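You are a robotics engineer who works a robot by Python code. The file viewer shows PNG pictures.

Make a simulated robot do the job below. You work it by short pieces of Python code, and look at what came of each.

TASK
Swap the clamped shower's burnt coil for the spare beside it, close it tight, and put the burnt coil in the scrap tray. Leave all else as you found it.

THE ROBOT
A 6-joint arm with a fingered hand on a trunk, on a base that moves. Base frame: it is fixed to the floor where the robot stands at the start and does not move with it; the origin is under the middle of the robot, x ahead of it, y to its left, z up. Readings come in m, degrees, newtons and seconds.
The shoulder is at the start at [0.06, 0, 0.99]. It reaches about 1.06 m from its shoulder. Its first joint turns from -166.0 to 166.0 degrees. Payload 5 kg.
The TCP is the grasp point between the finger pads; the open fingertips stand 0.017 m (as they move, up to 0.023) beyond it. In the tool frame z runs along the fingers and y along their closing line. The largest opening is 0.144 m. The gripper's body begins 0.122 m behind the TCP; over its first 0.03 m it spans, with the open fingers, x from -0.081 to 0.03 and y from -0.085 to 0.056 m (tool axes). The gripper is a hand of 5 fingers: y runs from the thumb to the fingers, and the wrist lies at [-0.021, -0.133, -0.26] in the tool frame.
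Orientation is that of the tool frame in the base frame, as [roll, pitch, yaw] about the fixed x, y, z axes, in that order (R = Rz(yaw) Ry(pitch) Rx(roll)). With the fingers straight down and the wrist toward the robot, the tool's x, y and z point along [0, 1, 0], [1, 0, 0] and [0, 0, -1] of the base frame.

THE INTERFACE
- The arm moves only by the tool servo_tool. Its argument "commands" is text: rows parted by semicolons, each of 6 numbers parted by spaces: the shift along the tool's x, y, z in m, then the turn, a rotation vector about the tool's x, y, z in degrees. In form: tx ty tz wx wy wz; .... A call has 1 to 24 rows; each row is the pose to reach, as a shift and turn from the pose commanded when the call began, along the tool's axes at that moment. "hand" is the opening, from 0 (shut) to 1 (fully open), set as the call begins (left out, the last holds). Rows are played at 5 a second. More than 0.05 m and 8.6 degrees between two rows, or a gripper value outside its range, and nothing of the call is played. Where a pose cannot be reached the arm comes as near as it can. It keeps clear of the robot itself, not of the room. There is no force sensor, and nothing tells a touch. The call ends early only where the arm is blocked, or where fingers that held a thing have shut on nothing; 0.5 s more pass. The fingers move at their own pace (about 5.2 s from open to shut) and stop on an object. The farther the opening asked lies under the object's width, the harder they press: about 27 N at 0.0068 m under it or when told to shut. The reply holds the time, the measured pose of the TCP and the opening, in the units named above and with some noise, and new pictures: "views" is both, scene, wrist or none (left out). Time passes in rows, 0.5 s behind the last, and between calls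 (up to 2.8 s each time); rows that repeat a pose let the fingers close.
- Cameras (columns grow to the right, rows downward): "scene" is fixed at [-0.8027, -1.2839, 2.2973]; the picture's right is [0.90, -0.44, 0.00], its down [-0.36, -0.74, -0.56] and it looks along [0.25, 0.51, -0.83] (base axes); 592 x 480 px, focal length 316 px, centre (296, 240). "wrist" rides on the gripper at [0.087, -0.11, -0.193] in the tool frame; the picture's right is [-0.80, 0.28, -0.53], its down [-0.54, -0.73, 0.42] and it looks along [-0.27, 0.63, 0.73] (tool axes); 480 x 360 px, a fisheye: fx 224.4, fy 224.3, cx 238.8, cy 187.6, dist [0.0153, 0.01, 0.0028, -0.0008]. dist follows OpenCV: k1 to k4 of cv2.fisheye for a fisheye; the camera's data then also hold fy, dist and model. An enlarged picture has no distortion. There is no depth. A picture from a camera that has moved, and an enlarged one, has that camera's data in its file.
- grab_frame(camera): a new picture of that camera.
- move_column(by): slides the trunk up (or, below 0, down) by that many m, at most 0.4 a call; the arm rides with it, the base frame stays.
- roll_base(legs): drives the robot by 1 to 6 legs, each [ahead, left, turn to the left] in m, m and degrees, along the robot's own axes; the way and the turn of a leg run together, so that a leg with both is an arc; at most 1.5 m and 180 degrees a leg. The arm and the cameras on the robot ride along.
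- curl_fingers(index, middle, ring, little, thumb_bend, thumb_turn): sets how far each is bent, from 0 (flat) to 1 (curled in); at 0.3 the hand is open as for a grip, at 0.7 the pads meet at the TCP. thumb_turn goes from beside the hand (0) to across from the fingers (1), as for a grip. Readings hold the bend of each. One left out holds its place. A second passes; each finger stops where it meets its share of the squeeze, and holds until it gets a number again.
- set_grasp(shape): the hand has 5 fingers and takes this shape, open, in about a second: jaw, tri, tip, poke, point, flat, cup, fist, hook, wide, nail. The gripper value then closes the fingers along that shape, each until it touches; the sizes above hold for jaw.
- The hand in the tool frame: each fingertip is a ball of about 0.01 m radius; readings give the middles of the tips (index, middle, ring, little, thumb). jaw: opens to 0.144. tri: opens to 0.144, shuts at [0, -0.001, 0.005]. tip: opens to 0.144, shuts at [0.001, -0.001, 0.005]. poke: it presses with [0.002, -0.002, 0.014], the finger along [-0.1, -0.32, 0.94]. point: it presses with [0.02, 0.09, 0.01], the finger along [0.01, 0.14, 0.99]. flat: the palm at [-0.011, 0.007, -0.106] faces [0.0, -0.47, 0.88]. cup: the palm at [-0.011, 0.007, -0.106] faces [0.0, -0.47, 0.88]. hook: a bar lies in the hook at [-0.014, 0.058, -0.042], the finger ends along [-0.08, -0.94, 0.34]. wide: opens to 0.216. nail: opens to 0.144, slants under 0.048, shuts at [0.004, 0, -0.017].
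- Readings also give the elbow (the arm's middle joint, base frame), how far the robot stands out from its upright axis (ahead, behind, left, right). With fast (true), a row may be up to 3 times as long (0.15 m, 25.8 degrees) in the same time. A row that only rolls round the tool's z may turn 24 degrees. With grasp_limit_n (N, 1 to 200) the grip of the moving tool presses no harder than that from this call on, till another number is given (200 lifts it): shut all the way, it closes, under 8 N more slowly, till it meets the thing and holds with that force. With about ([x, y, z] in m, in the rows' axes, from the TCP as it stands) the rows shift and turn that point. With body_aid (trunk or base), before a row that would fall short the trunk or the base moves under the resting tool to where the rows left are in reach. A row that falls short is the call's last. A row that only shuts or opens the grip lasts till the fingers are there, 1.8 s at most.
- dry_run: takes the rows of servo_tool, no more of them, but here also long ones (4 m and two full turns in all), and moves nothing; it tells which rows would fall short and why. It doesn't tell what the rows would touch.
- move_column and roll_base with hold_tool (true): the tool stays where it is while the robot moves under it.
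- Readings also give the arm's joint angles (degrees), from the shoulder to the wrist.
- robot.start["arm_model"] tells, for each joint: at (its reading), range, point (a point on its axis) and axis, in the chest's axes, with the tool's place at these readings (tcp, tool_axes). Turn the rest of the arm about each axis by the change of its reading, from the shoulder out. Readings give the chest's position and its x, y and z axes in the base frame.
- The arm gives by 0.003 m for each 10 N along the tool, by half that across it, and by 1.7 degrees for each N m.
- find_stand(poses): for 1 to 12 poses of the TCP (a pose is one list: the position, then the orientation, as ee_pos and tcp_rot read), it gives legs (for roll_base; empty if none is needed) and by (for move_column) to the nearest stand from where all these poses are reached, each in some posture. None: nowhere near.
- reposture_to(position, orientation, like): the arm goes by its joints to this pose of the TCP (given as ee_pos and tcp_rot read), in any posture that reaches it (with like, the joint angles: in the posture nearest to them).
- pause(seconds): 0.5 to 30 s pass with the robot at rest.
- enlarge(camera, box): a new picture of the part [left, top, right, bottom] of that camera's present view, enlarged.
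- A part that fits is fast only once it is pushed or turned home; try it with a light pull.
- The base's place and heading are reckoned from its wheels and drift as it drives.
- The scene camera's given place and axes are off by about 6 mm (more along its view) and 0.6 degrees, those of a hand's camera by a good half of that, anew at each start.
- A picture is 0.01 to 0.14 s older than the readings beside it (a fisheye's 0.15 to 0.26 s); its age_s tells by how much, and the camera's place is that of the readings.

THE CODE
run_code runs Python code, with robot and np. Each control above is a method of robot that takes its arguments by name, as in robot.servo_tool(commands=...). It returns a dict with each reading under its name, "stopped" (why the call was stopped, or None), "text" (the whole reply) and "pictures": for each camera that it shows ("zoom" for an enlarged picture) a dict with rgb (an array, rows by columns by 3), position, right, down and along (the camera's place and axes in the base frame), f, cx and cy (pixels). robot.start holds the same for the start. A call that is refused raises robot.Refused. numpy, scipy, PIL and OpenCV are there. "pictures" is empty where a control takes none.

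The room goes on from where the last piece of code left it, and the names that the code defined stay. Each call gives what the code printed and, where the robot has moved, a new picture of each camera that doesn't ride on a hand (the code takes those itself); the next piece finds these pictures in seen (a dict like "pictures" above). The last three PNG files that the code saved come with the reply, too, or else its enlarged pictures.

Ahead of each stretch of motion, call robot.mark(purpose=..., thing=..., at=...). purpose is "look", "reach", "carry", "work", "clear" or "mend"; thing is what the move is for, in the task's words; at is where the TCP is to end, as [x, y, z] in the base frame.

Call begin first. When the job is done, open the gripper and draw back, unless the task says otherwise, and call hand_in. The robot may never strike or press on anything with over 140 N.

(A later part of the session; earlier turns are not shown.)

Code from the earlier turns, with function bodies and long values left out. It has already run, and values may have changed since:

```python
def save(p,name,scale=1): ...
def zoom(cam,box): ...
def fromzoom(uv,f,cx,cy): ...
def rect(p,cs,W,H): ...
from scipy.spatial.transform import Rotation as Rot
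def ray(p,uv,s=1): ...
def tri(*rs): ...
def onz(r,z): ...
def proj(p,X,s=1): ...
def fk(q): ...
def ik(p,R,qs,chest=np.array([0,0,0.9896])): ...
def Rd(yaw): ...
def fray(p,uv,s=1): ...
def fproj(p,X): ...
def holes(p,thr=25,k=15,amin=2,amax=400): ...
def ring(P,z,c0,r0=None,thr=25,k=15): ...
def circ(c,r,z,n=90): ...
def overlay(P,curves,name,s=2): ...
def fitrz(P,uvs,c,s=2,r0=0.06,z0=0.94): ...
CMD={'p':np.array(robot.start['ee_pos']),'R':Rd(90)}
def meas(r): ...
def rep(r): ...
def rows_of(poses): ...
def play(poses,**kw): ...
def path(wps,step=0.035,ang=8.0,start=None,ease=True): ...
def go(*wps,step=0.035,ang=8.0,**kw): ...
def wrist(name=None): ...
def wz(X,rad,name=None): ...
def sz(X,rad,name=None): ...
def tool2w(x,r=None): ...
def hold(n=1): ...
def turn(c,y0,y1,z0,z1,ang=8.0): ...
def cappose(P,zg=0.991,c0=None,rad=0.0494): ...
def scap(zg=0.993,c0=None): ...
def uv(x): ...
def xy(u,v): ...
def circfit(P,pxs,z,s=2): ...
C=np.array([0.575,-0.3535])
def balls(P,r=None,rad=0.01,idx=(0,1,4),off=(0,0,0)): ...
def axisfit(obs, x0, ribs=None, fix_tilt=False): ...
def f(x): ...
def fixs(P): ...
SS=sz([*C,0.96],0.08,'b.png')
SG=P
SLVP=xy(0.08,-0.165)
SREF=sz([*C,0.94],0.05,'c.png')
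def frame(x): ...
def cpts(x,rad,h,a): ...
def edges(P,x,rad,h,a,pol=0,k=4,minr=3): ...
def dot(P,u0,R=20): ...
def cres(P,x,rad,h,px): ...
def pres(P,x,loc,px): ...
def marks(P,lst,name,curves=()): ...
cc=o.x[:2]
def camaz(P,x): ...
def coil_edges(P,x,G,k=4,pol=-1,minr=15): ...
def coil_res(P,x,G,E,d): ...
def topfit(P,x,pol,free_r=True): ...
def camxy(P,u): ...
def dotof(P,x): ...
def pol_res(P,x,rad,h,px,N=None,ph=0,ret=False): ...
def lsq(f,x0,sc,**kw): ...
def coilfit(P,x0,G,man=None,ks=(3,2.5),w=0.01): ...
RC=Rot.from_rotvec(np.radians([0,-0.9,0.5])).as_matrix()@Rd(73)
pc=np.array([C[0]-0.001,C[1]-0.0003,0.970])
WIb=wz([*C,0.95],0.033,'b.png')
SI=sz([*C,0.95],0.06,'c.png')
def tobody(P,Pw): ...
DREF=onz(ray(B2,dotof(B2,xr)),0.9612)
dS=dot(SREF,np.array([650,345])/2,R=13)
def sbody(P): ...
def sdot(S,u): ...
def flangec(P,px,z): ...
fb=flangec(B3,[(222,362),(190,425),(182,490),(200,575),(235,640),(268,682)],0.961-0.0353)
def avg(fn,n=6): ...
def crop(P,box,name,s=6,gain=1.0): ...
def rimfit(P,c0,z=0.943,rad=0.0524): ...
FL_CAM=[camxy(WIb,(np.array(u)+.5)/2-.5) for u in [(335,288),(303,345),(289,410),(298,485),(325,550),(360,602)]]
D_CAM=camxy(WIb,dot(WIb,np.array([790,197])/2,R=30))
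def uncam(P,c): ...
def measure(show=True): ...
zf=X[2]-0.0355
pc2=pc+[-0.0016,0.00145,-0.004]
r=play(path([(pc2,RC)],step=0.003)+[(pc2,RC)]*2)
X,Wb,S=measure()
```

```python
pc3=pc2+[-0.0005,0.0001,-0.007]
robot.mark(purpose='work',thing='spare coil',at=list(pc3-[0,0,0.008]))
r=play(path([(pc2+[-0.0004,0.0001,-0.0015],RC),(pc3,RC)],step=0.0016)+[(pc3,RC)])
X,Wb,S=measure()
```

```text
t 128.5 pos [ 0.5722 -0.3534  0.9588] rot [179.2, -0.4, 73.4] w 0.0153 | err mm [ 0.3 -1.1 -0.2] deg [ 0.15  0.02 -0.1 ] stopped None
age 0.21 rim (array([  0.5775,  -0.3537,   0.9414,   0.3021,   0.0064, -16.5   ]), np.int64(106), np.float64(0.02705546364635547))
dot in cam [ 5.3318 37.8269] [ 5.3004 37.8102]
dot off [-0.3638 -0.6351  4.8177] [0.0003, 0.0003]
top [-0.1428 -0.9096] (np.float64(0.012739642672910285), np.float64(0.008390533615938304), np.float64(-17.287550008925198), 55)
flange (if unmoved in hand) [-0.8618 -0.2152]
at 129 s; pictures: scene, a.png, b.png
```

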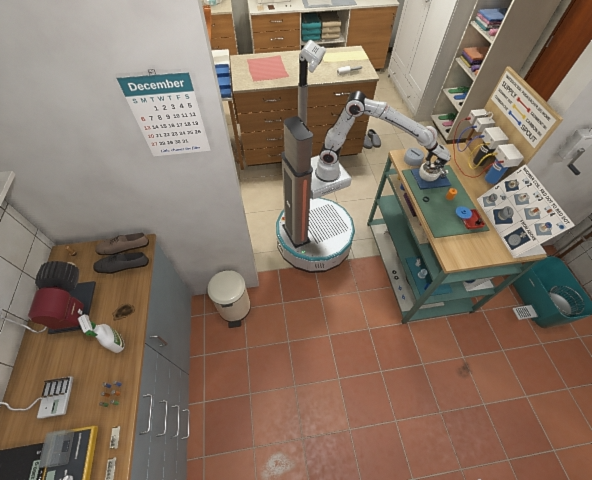

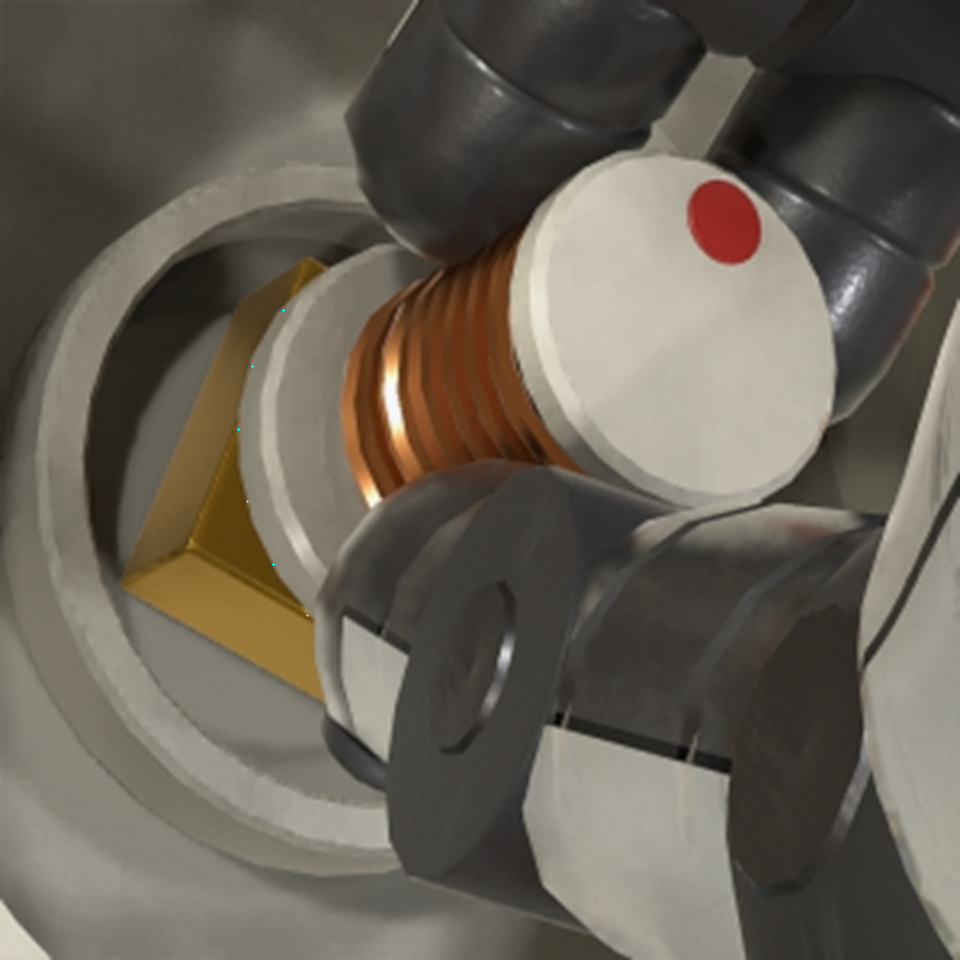

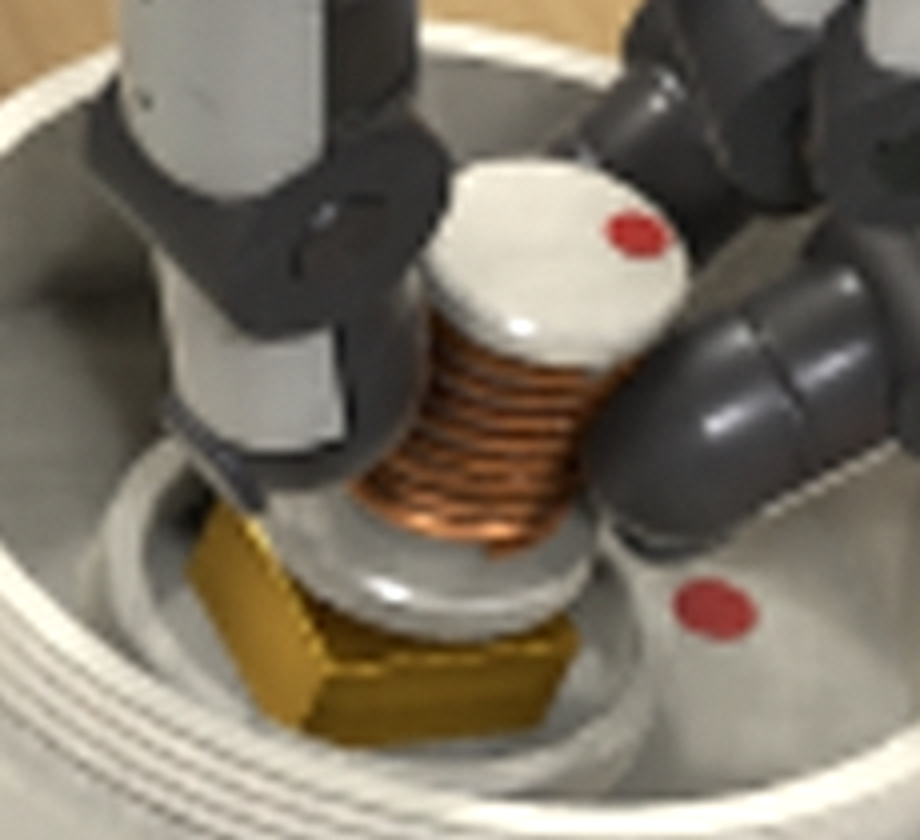

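```python
pc4=pc3+[0.0003,0.0004,-0.009]
r=play(path([(pc4,RC)],step=0.0015)+[(pc4,RC)])
X,Wb,S=measure(); print(r['fingertips'])
```

```text
t 130.2 pos [ 0.5723 -0.3514  0.9543] rot [178.8, -0.1, 73.4] w 0.0163 | err mm [0.1 0.5 4.3] deg [-0.25 -0.28 -0.1 ] stopped None
age 0.208 rim (array([  0.5779,  -0.355 ,   0.9435,   0.1946,  -0.013 , -16.5   ]), np.int64(104), np.float64(0.027832418618381483))
dot in cam [ 5.5068 37.8223] [ 5.3004 37.8102]
dot off [0.0098 0.0373 0.0423] [0.0, 0.0]
top [-0.0462 -0.1818] (np.float64(0.012684213219187895), np.float64(0.008301365711324215), np.float64(-16.38487358279561), 54)
flange (if unmoved in hand) [-0.6486  0.5892]
[[0.0113, 0.0164, 0.0043], [-0.0131, 0.016, 0.0051], [-0.0345, -0.0057, -0.093], [-0.0524, -0.0087, -0.0997], [-0.0002, -0.0184, 0.0032]]
at 130 s; pictures: scene, a.png, b.png
```

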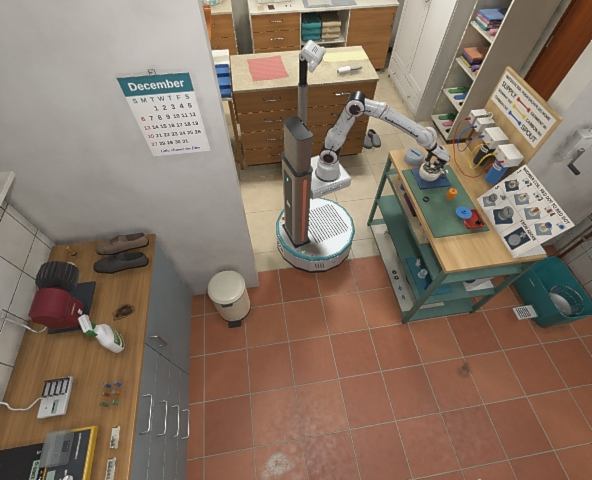

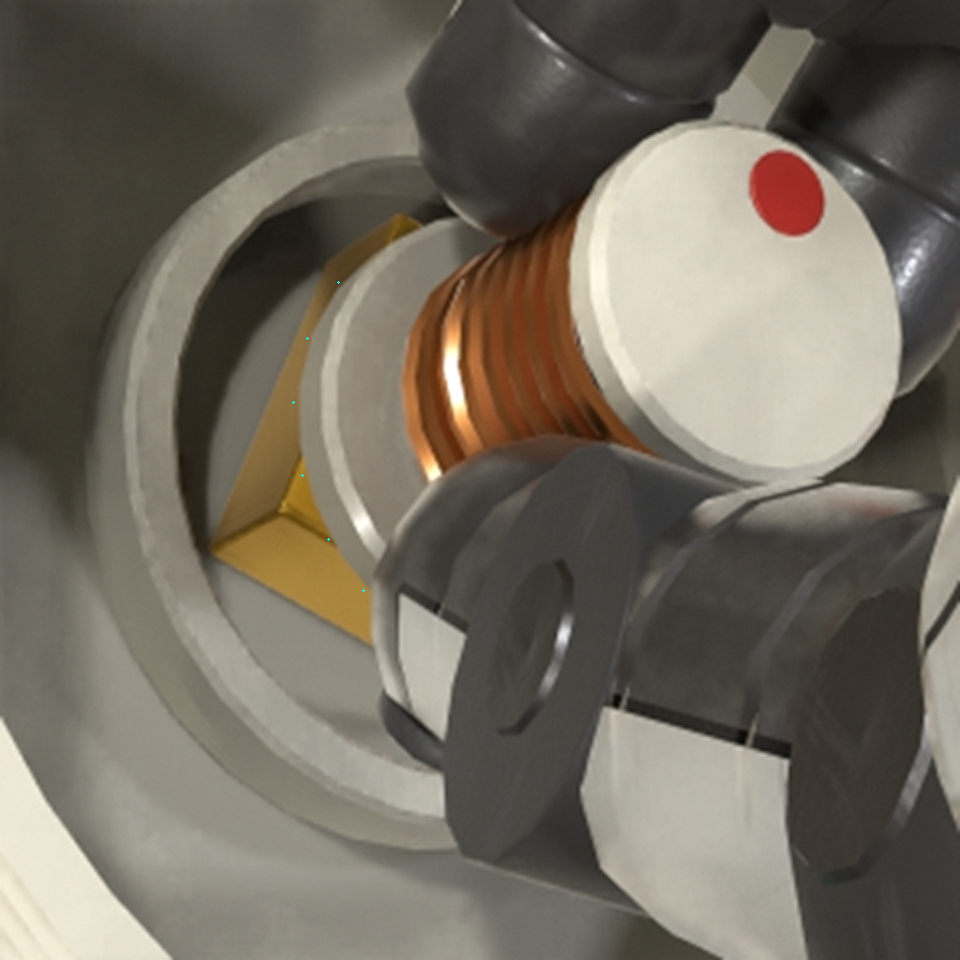

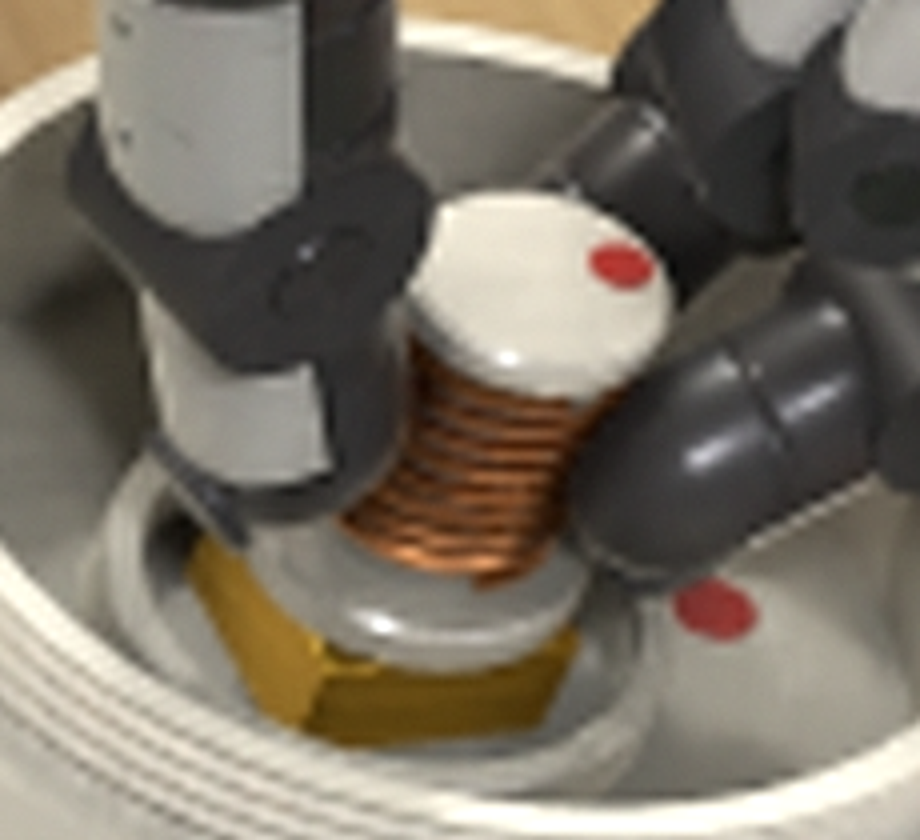

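```python
pc5=np.array([pc4[0],pc4[1],0.9556])
r=play(path([(pc5,RC)],step=0.002)+[(pc5,RC)])
X,Wb,S=measure(); print(r['fingertips'])
```

```text
t 131.1 pos [ 0.5723 -0.3513  0.9547] rot [179.1, -0.1, 73.5] w 0.0165 | err mm [ 0.1  0.5 -0.9] deg [-0.16  0.01 -0.  ] stopped None
age 0.208 rim (array([  0.5773,  -0.3542,   0.9433,   0.1903,  -0.0005, -16.5   ]), np.int64(103), np.float64(0.028298516963197462))
dot in cam [ 5.424 37.959] [ 5.3004 37.8102]
dot off [0.0297 0.0923 0.0183] [0.0, 0.0]
top [-0.0351 -0.1286] (np.float64(0.01267389851336982), np.float64(0.008296701577894245), np.float64(-16.33085463128158), 55)
flange (if unmoved in hand) [-0.5427  0.6137]
[[0.0113, 0.0164, 0.0043], [-0.0131, 0.016, 0.0051], [-0.0345, -0.0057, -0.093], [-0.0524, -0.0087, -0.0997], [-0.0002, -0.0184, 0.0032]]
at 131 s; pictures: scene, a.png, b.png
```

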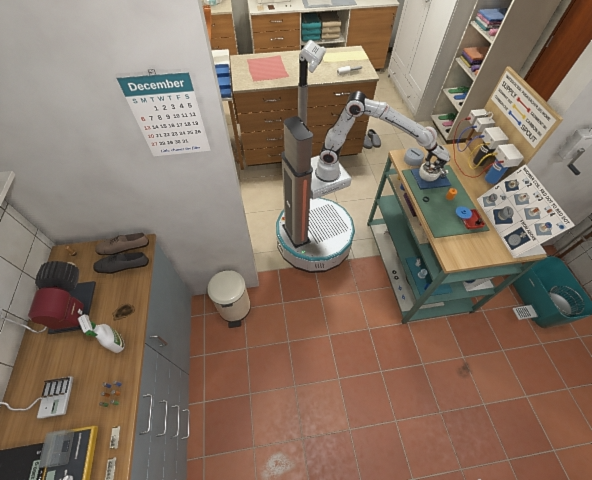

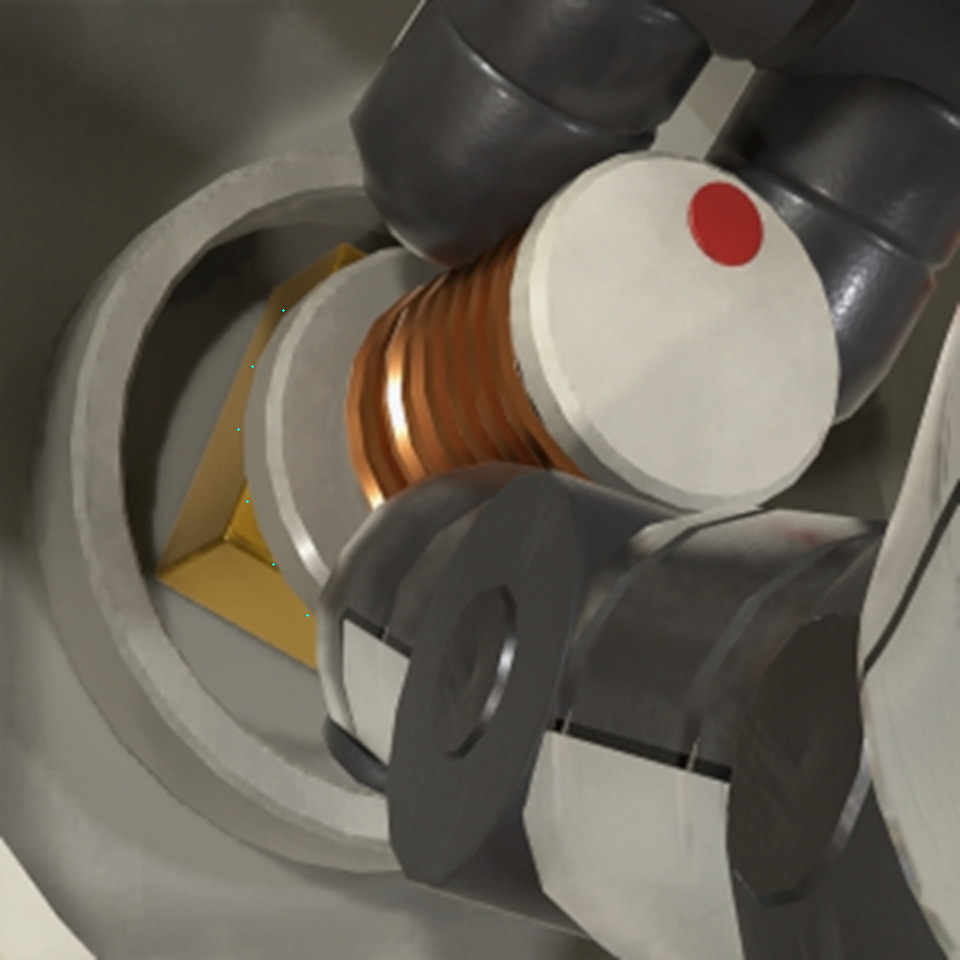

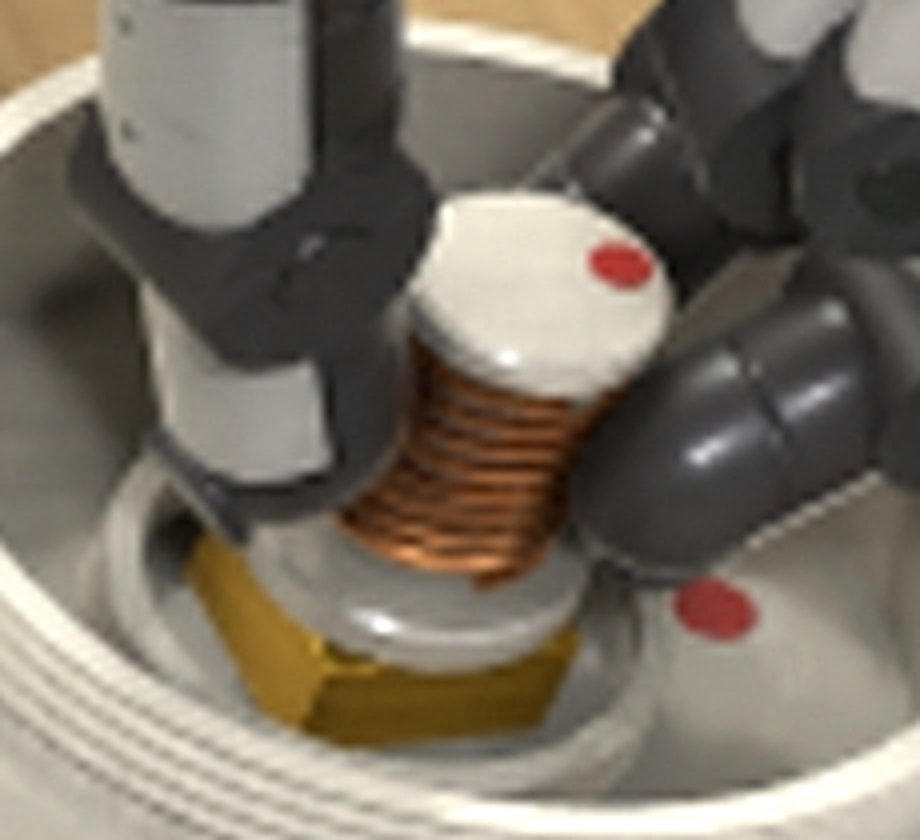

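```python
robot.mark(purpose='clear',thing='spare coil',at=[*C,0.99])
r=play(hold(1),hand=0.25)
robot.mark(purpose='reach',thing='orange sleeve',at=[*SLVP,0.904])
r=go(([pc5[0],pc5[1],0.99],73,0.02),([*xy(0.015,-0.035),1.003],73),([*xy(0.07,-0.145),0.99],73),([*SLVP,0.95],73,0.025),hand=0.44)
S=sz([*xy(0.03,-0.08),0.92],0.12,'b.png'); S2=sz([*C,0.95],0.06); print('coil dot',dot(S2,np.array([650,393])/2,R=13)-[S2['cx'],S2['cy']],dS-[SREF['cx'],SREF['cy']],S2['f'],SREF['f'])
r=go(([*SLVP,0.915],73,0.02),([*SLVP,0.9045],73,0.006))
r=play(hold(1),hand=0.2,grasp_limit_n=10)
print(r['fingertips'])
SH=wz([*SLVP,0.8875],0.06,'a.png')
```

```text
t 132.6 pos [ 0.5733 -0.3518  0.9546] rot [179.1, -0.2, 73.5] w 0.0369 | err mm [ 1.1  0.  -1. ] deg [-0.07 -0.02 -0.  ] stopped None
t 135.9 pos [ 0.6062 -0.5335  0.9517] rot [179.8, 0.0, 73.0] w 0.0623 | err mm [2.  1.  1.7] deg [-0.06 -0.19 -0.  ] stopped None
coil dot [ 2204.8977 -1188.0995] [ 2204.9157 -1188.0397] 5050.2 5050.2
t 136.9 pos [ 0.6059 -0.5336  0.9047] rot [179.9, -0.1, 73.0] w 0.0623 | err mm [1.7 0.9 0.2] deg [ 0.07 -0.12 -0.  ] stopped None
t 138.2 pos [ 0.606  -0.5335  0.9047] rot [179.9, -0.1, 73.0] w 0.0384 | err mm [1.8 1.  0.2] deg [ 0.07 -0.12 -0.  ] stopped None
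[[0.0113, 0.0281, 0.0055], [-0.012, 0.0303, 0.0051], [-0.0344, -0.0105, -0.0867], [-0.0503, -0.0093, -0.0945], [-0.0009, -0.0289, 0.0039]]
at 138 s; pictures: scene, b.png, a.png
```

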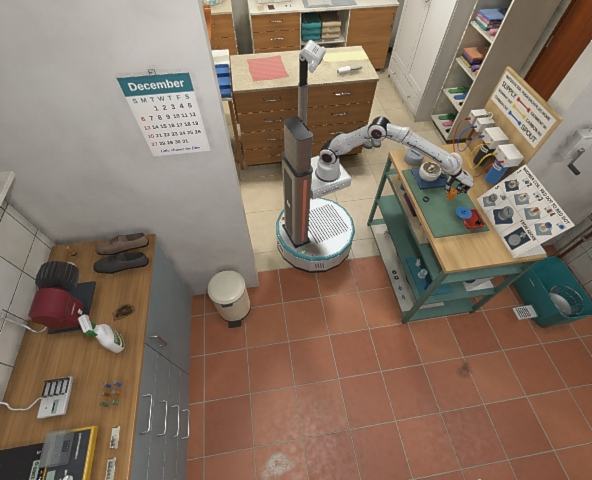

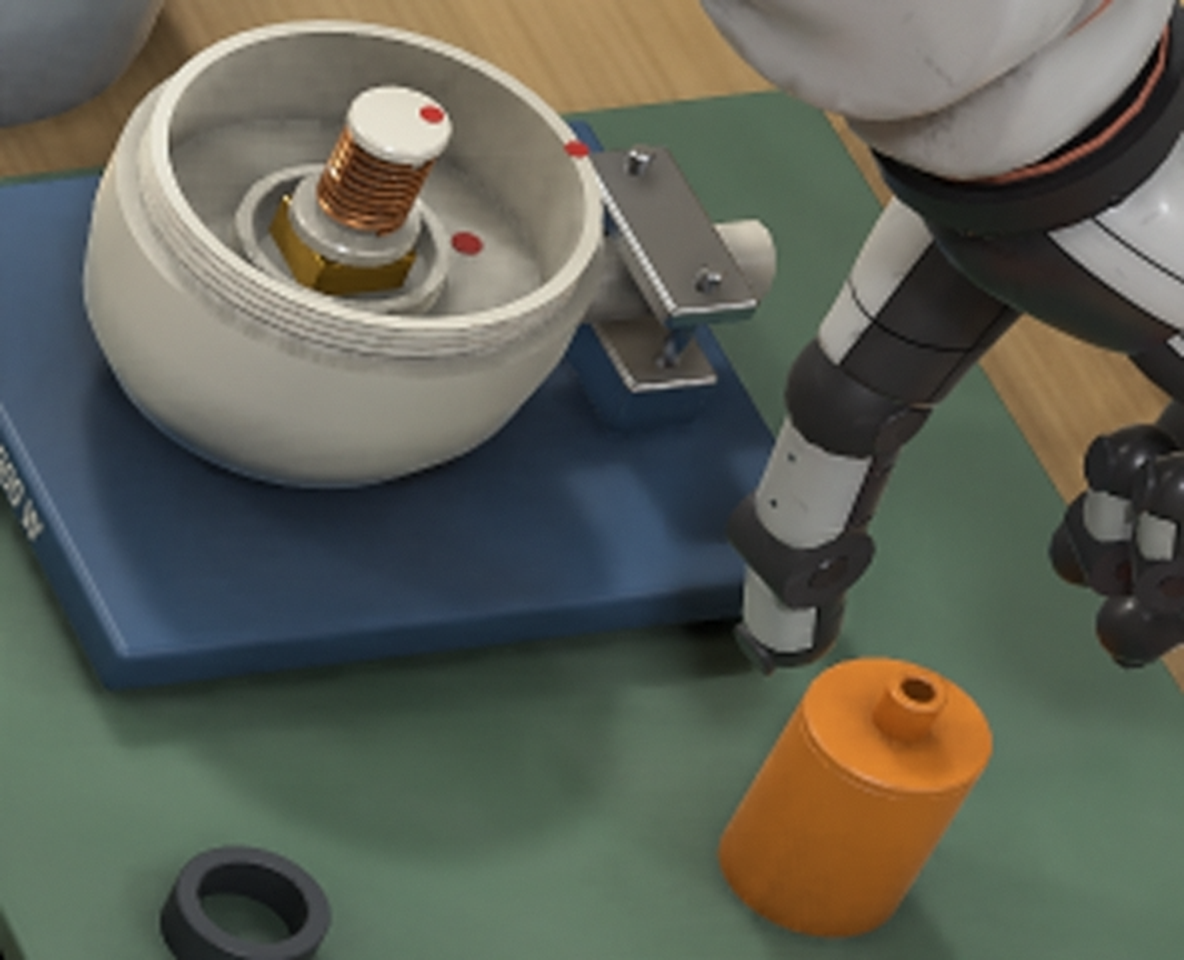

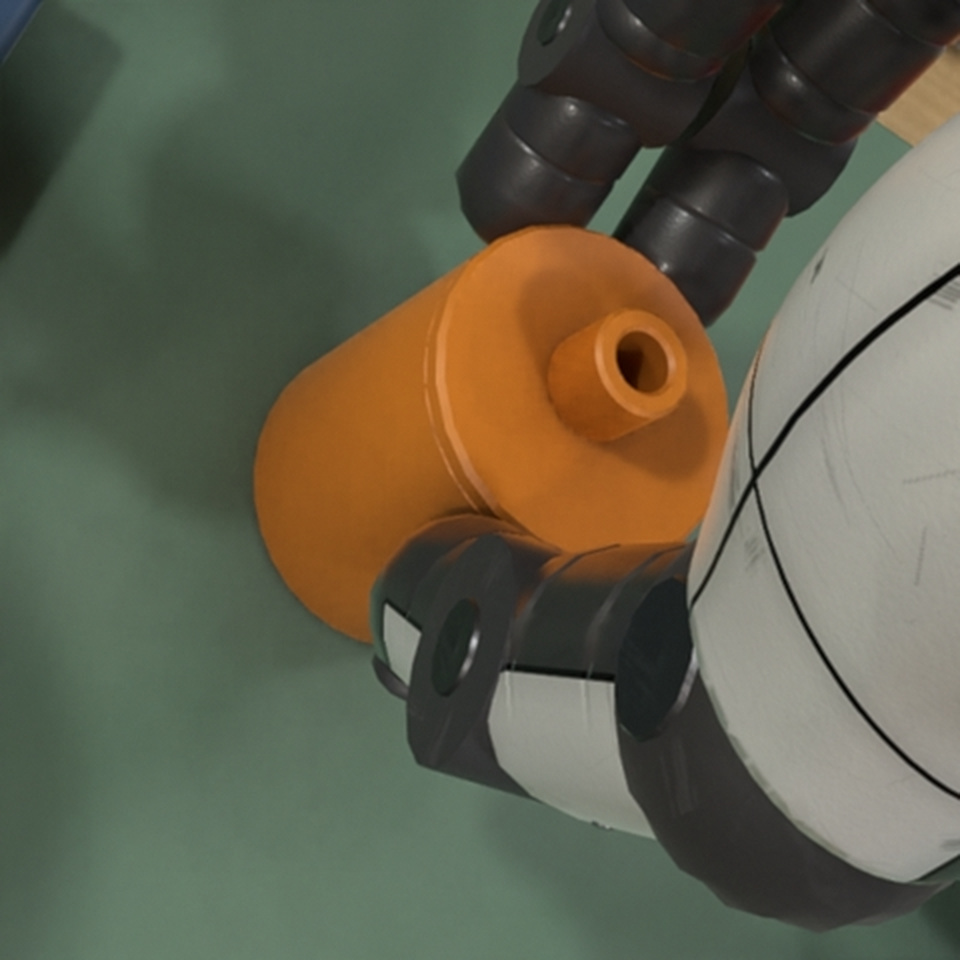

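```python
robot.mark(purpose='carry',thing='orange sleeve',at=[*C,0.962])
CS2=C+[-0.0015,0.0005]
r=go(([*SLVP,0.91],73,0.003),([*SLVP,0.98],73,0.025),([*xy(0.07,-0.145),1.02],73),([*xy(0.015,-0.035),1.035],73),([*CS2,1.028],73,0.02),([*CS2,1.022],73,0.004))
print(r['fingertips'])
P=wz([*C,0.98],0.075,'a.png'); S=sz([*C,0.98],0.08,'b.png')
```

```text
t 141.9 pos [ 0.5734 -0.353   1.0224] rot [179.8, 0.0, 73.0] w 0.0378 | err mm [-0.1  0.   0.4] deg [-0.06 -0.19 -0.  ] stopped None
[[0.0113, 0.0281, 0.0055], [-0.0127, 0.0297, 0.0057], [-0.0359, -0.007, -0.0929], [-0.0523, -0.0074, -0.0999], [0.0008, -0.0299, 0.0037]]
at 142 s; pictures: scene, a.png, b.png
```

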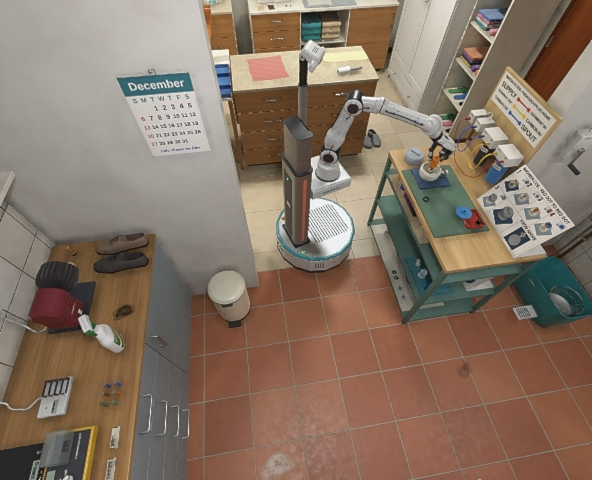

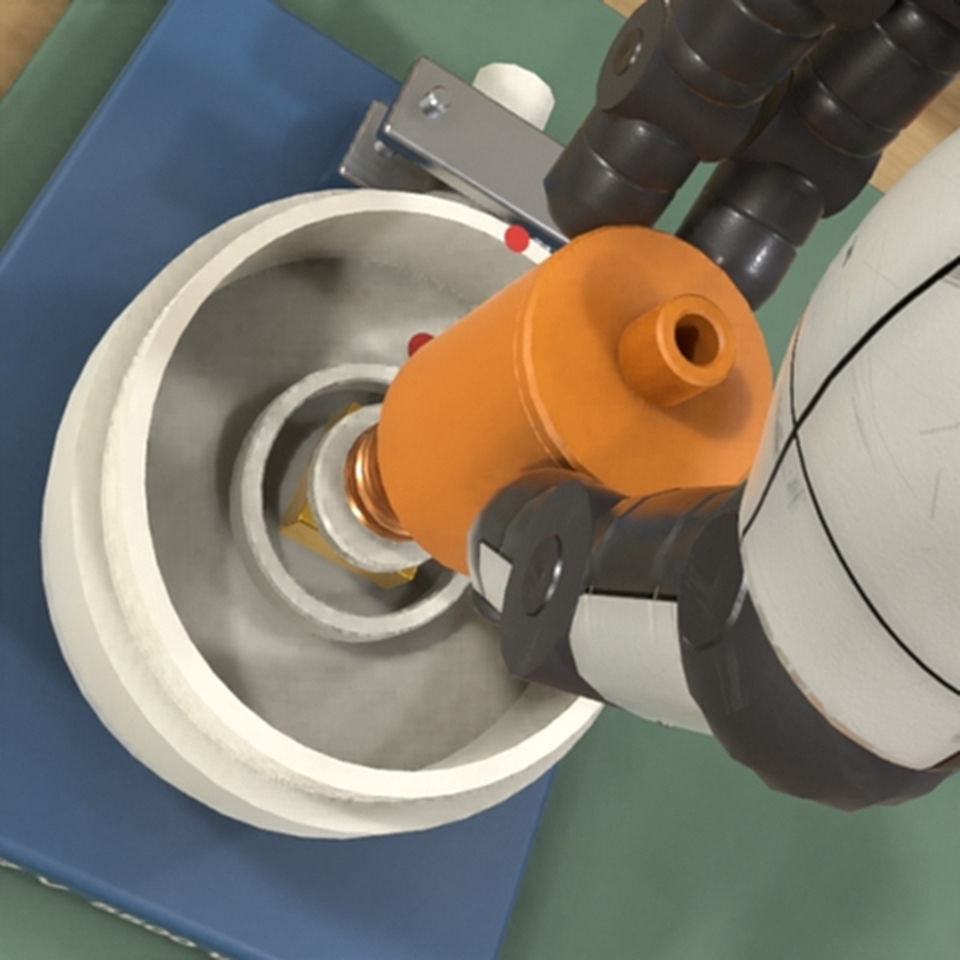

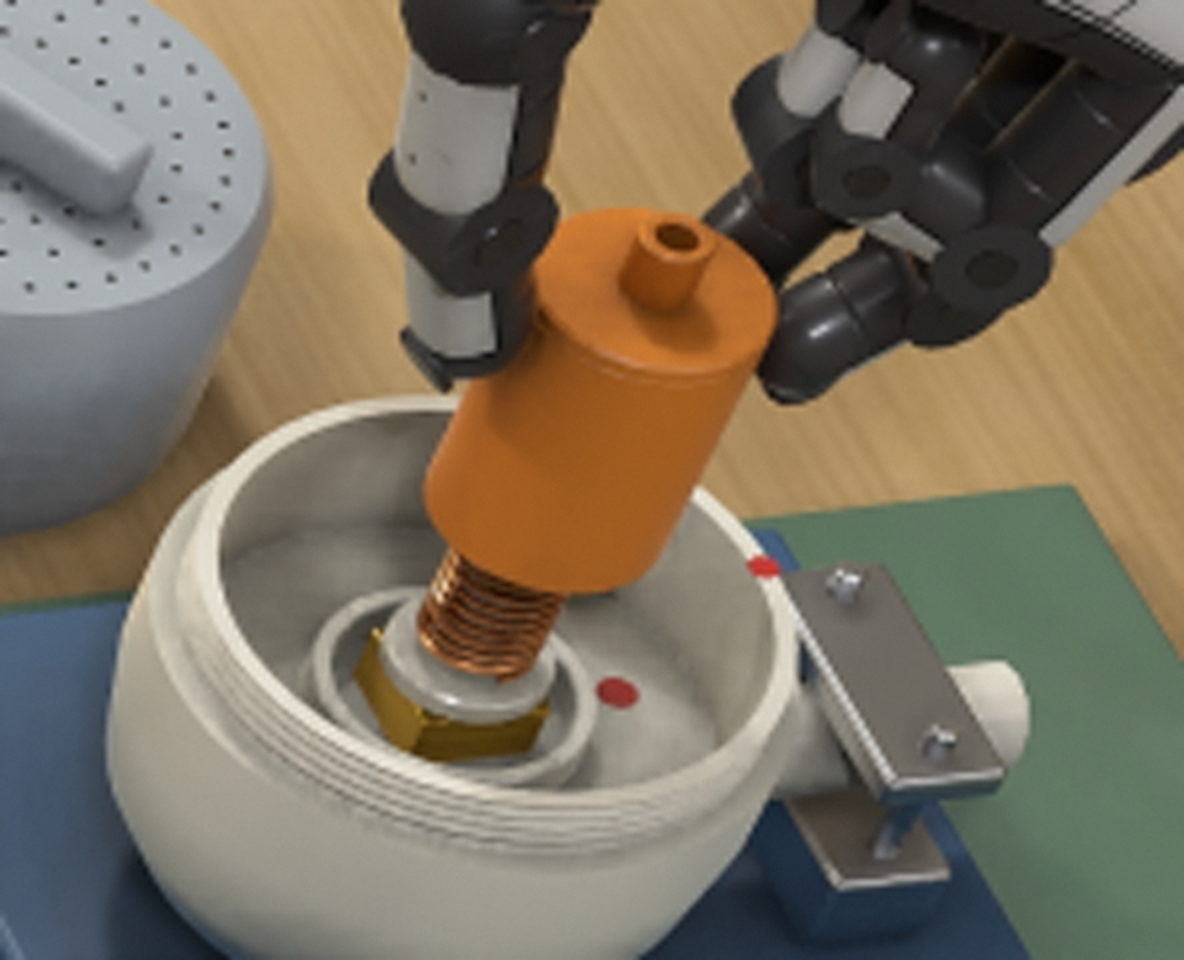

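```python
OR=np.array([-1,0,1.0])
def sleevefit(Ps,x0,H,fitH=False):
    x=np.array(x0,float); H=dict(H)
    for k in [7,4,3]:
        E=[]
        for P in Ps:
            az=camaz(P,x)
            E.append((P,edges(P,x,H['r'],0,az+np.arange(-80,81,3),OR,k,10),edges(P,x,H['r'],H['h'],az+np.arange(100,261,3),OR,k,10),edges(P,x,H['ri'],H['hs'],np.arange(0,360,12),[1,0,0],min(k,4),8)))
        def f(y):
            Hh=dict(zip(['r','h','ri','hs'],y[5:])) if fitH else H; xx=[*y[:5],0]
            return np.concatenate([np.r_[cres(P,xx,Hh['r'],0,a),cres(P,xx,Hh['r'],Hh['h'],b),cres(P,xx,Hh['ri'],Hh['hs'],c)] for P,a,b,c in E])
        y,o=lsq(f,list(x[:5])+([H[k_] for k_ in ['r','h','ri','hs']] if fitH else []),[.001]*3+[1,1]+([.001]*4 if fitH else []),loss='soft_l1',f_scale=0.08)
        x[:5]=y[:5]
        if fitH: H=dict(zip(['r','h','ri','hs'],y[5:]))
    return x,H,E,np.median(abs(o.fun))
Bw=tobody(P,P); Bs=sbody(S)
T,e=tri(ray(Bw,(696,339),2),ray(Bs,(677,237),2)); print('spigot',T,e,(T[:2]-cc)*1000)
TR,e=tri(ray(tobody(SG,SG),(657,354),2),ray(sbody(SS),(613,371),2)); print('seated spigot',TR,e,(TR[:2]-cc)*1000)
x,HS,E,m=sleevefit([Bw,Bs],[*T[:2],T[2]-0.070,0,0,0],dict(r=0.0225,h=0.055,ri=0.004,hs=0.070),True); print(x,(x[:2]-cc)*1000,HS,m)
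XS=x
marks(Bw,E[0][1:],'a.png'); marks(Bs,E[1][1:],'b.png')
```

```text
spigot [ 0.576  -0.3567  1.0335] [0.0002, 0.0002] [-0.1769 -2.4526]
seated spigot [ 0.5763 -0.3544  0.9797] [0.0, 0.0] [ 0.1957 -0.1517]
[ 0.5746 -0.357   0.9677 -0.1117  1.3427  0.    ] [-1.5275 -2.8444] {'r': np.float64(0.02249295642439091), 'h': np.float64(0.05379943373752625), 'ri': np.float64(0.0039951128683700324), 'hs': np.float64(0.06569707696571928)} 0.16157866287967726
at 142 s; pictures: a.png, b.png
```

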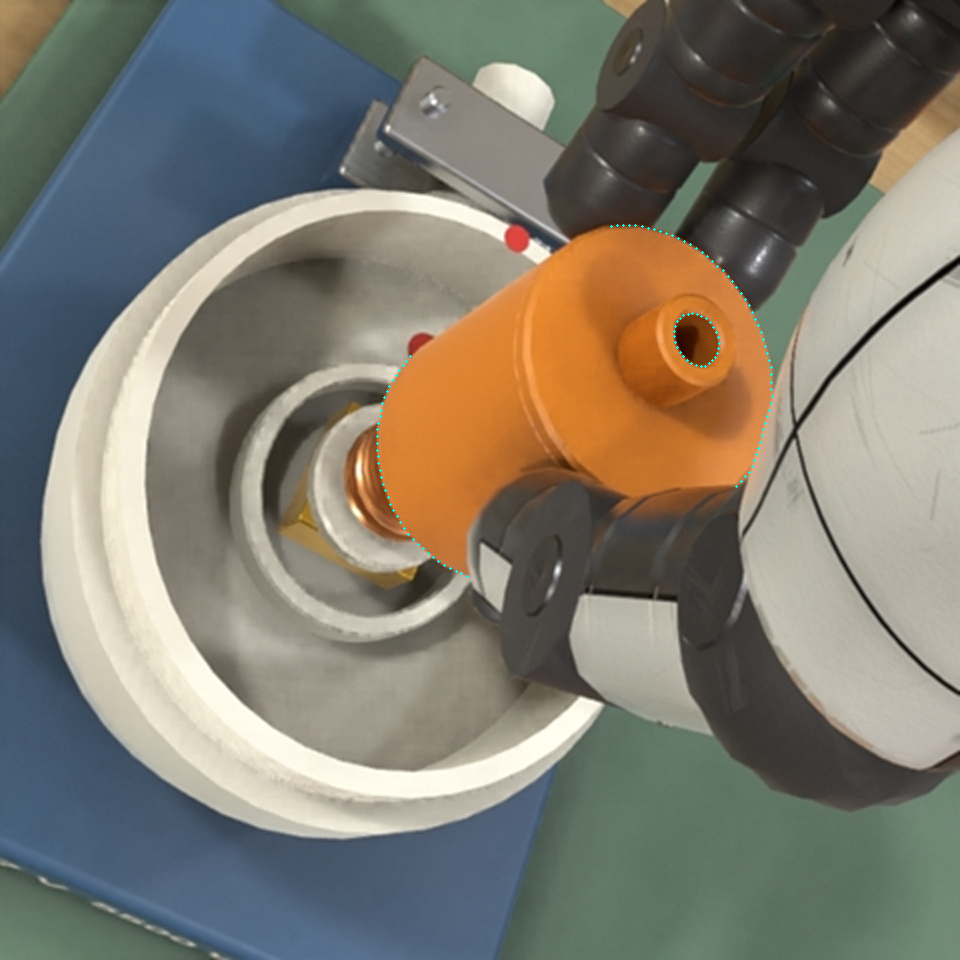

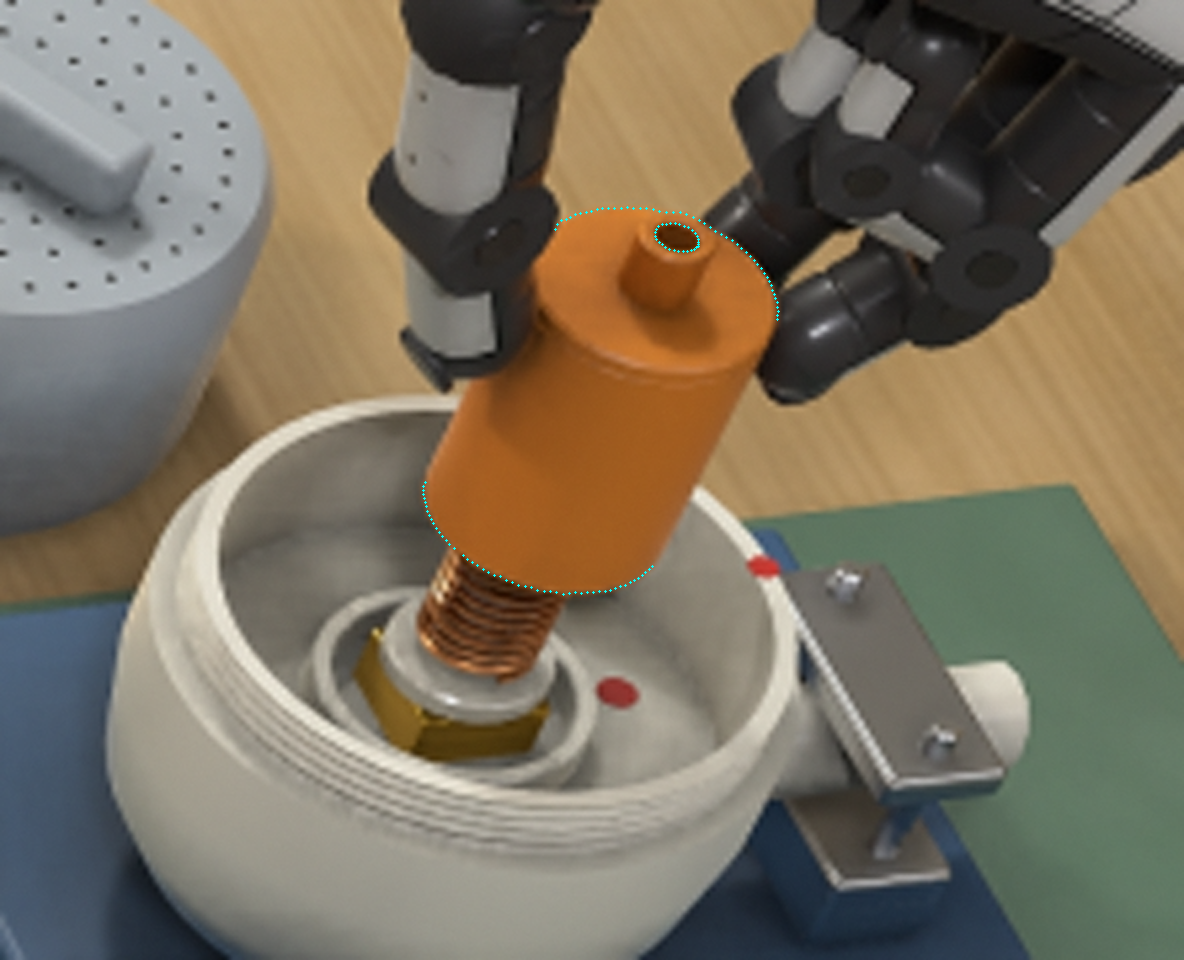

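```python
ps=np.array([CS2[0]+0.001,CS2[1]+0.002,0.987])
RS=Rot.from_rotvec(np.radians([0,-0.6,0])).as_matrix()@Rd(73)
r=play(path([(ps+[0,0,0.027],RS,0.008),(ps+[0,0,0.004],RS,0.012),(ps,RS,0.004)])+[(ps,RS)]*2)
def smeasure(x0):
    P=wz([*C,0.955],0.064); S=sz([*C,0.96],0.07); Bw=tobody(P,P); Bs=sbody(S)
    x,_,E,m=sleevefit([Bw,Bs],x0,HS); x,H2,E,m=sleevefit([Bw,Bs],x,HS,True); t,Rm=frame(x)
    print('bottom',x,(x[:2]-cc)*1000,'spigot vs seated',(t+Rm[:,2]*H2['hs']-TR)*1000,H2,m)
    marks(Bw,E[0][1:],'a.png'); marks(Bs,E[1][1:],'b.png'); return x,H2
XS,HS=smeasure([*cc,0.933,0,0.5,0]); print(r['fingertips'])
```

```text
t 144.0 pos [ 0.5741 -0.3512  0.9864] rot [179.3, -0.4, 73.1] w 0.0387 | err mm [-0.4 -0.2 -0.6] deg [ 0.18 -0.19  0.1 ] stopped None
bottom [ 0.5763 -0.3557  0.9328  0.2497  0.083   0.    ] [ 0.1394 -1.5411] spigot vs seated [ 0.039  -1.676  18.8524] {'r': np.float64(0.02277744771870894), 'h': np.float64(0.053256751121216174), 'ri': np.float64(0.0039979660744733575), 'hs': np.float64(0.06576946053081154)} 0.15729139090523392
[[0.0113, 0.0281, 0.0055], [-0.0124, 0.0301, 0.0045], [-0.0359, -0.007, -0.0929], [-0.0523, -0.0074, -0.0999], [-0.0006, -0.0308, 0.004]]
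at 144 s; pictures: scene, a.png, b.png
```

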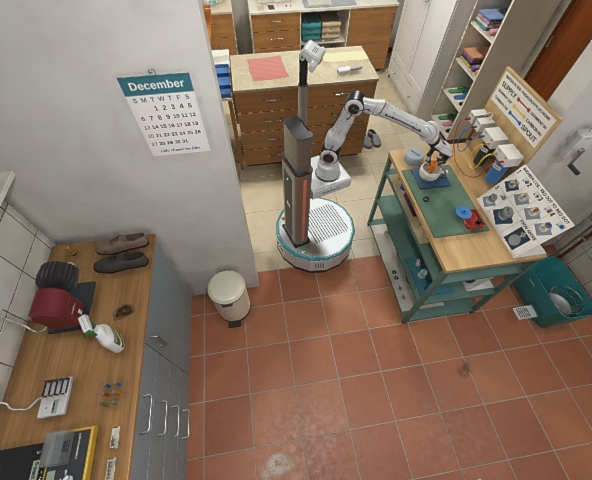

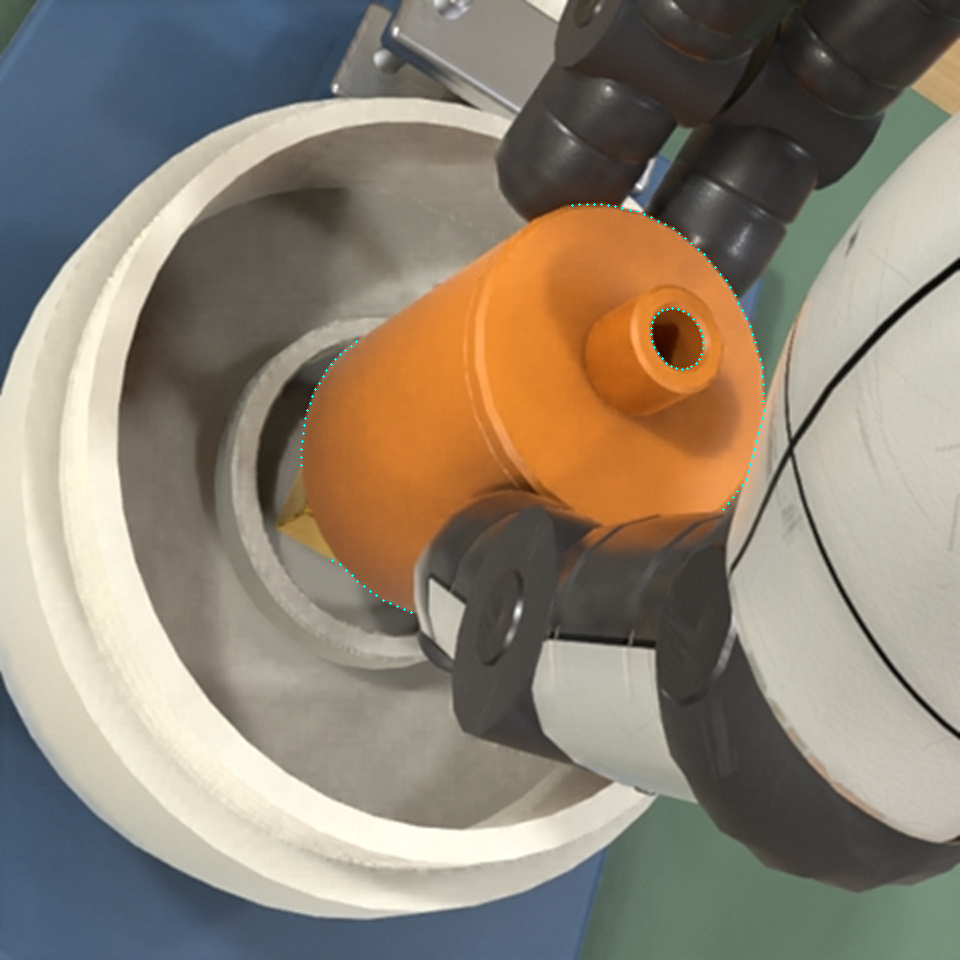

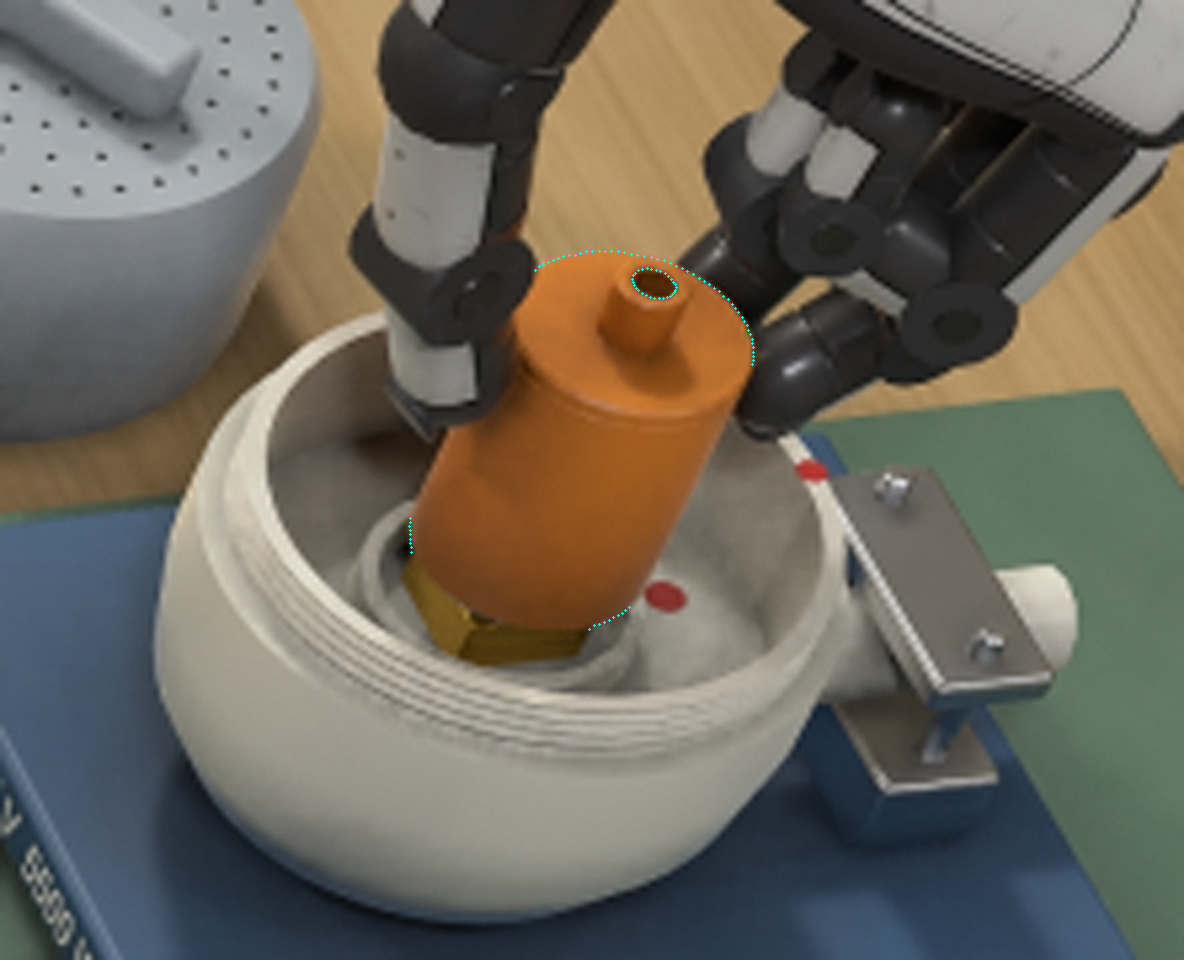

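```python
ps2=ps+[0,0.0014,-0.0105]
r=play(path([(ps+[0,0.0012,-0.003],RS),(ps2,RS)],step=0.003)+[(ps2,RS)]*2)
XS,_=smeasure([*cc,0.9223,0.2,0.1,0])
```

```text
t 145.5 pos [ 0.5742 -0.3495  0.976 ] rot [179.3, -0.4, 73.1] w 0.0372 | err mm [-0.3  0.1 -0.5] deg [ 0.18 -0.19  0.1 ] stopped None
bottom [ 0.5769 -0.3532  0.921  -0.1947 -0.4827  0.    ] [0.7673 0.9859] spigot vs seated [0.0159 1.3618 7.3324] {'r': np.float64(0.022605210284360185), 'h': np.float64(0.053695834206400624), 'ri': np.float64(0.003973505233646337), 'hs': np.float64(0.06595947441289686)} 0.10820622406601185
at 146 s; pictures: scene, a.png, b.png
```

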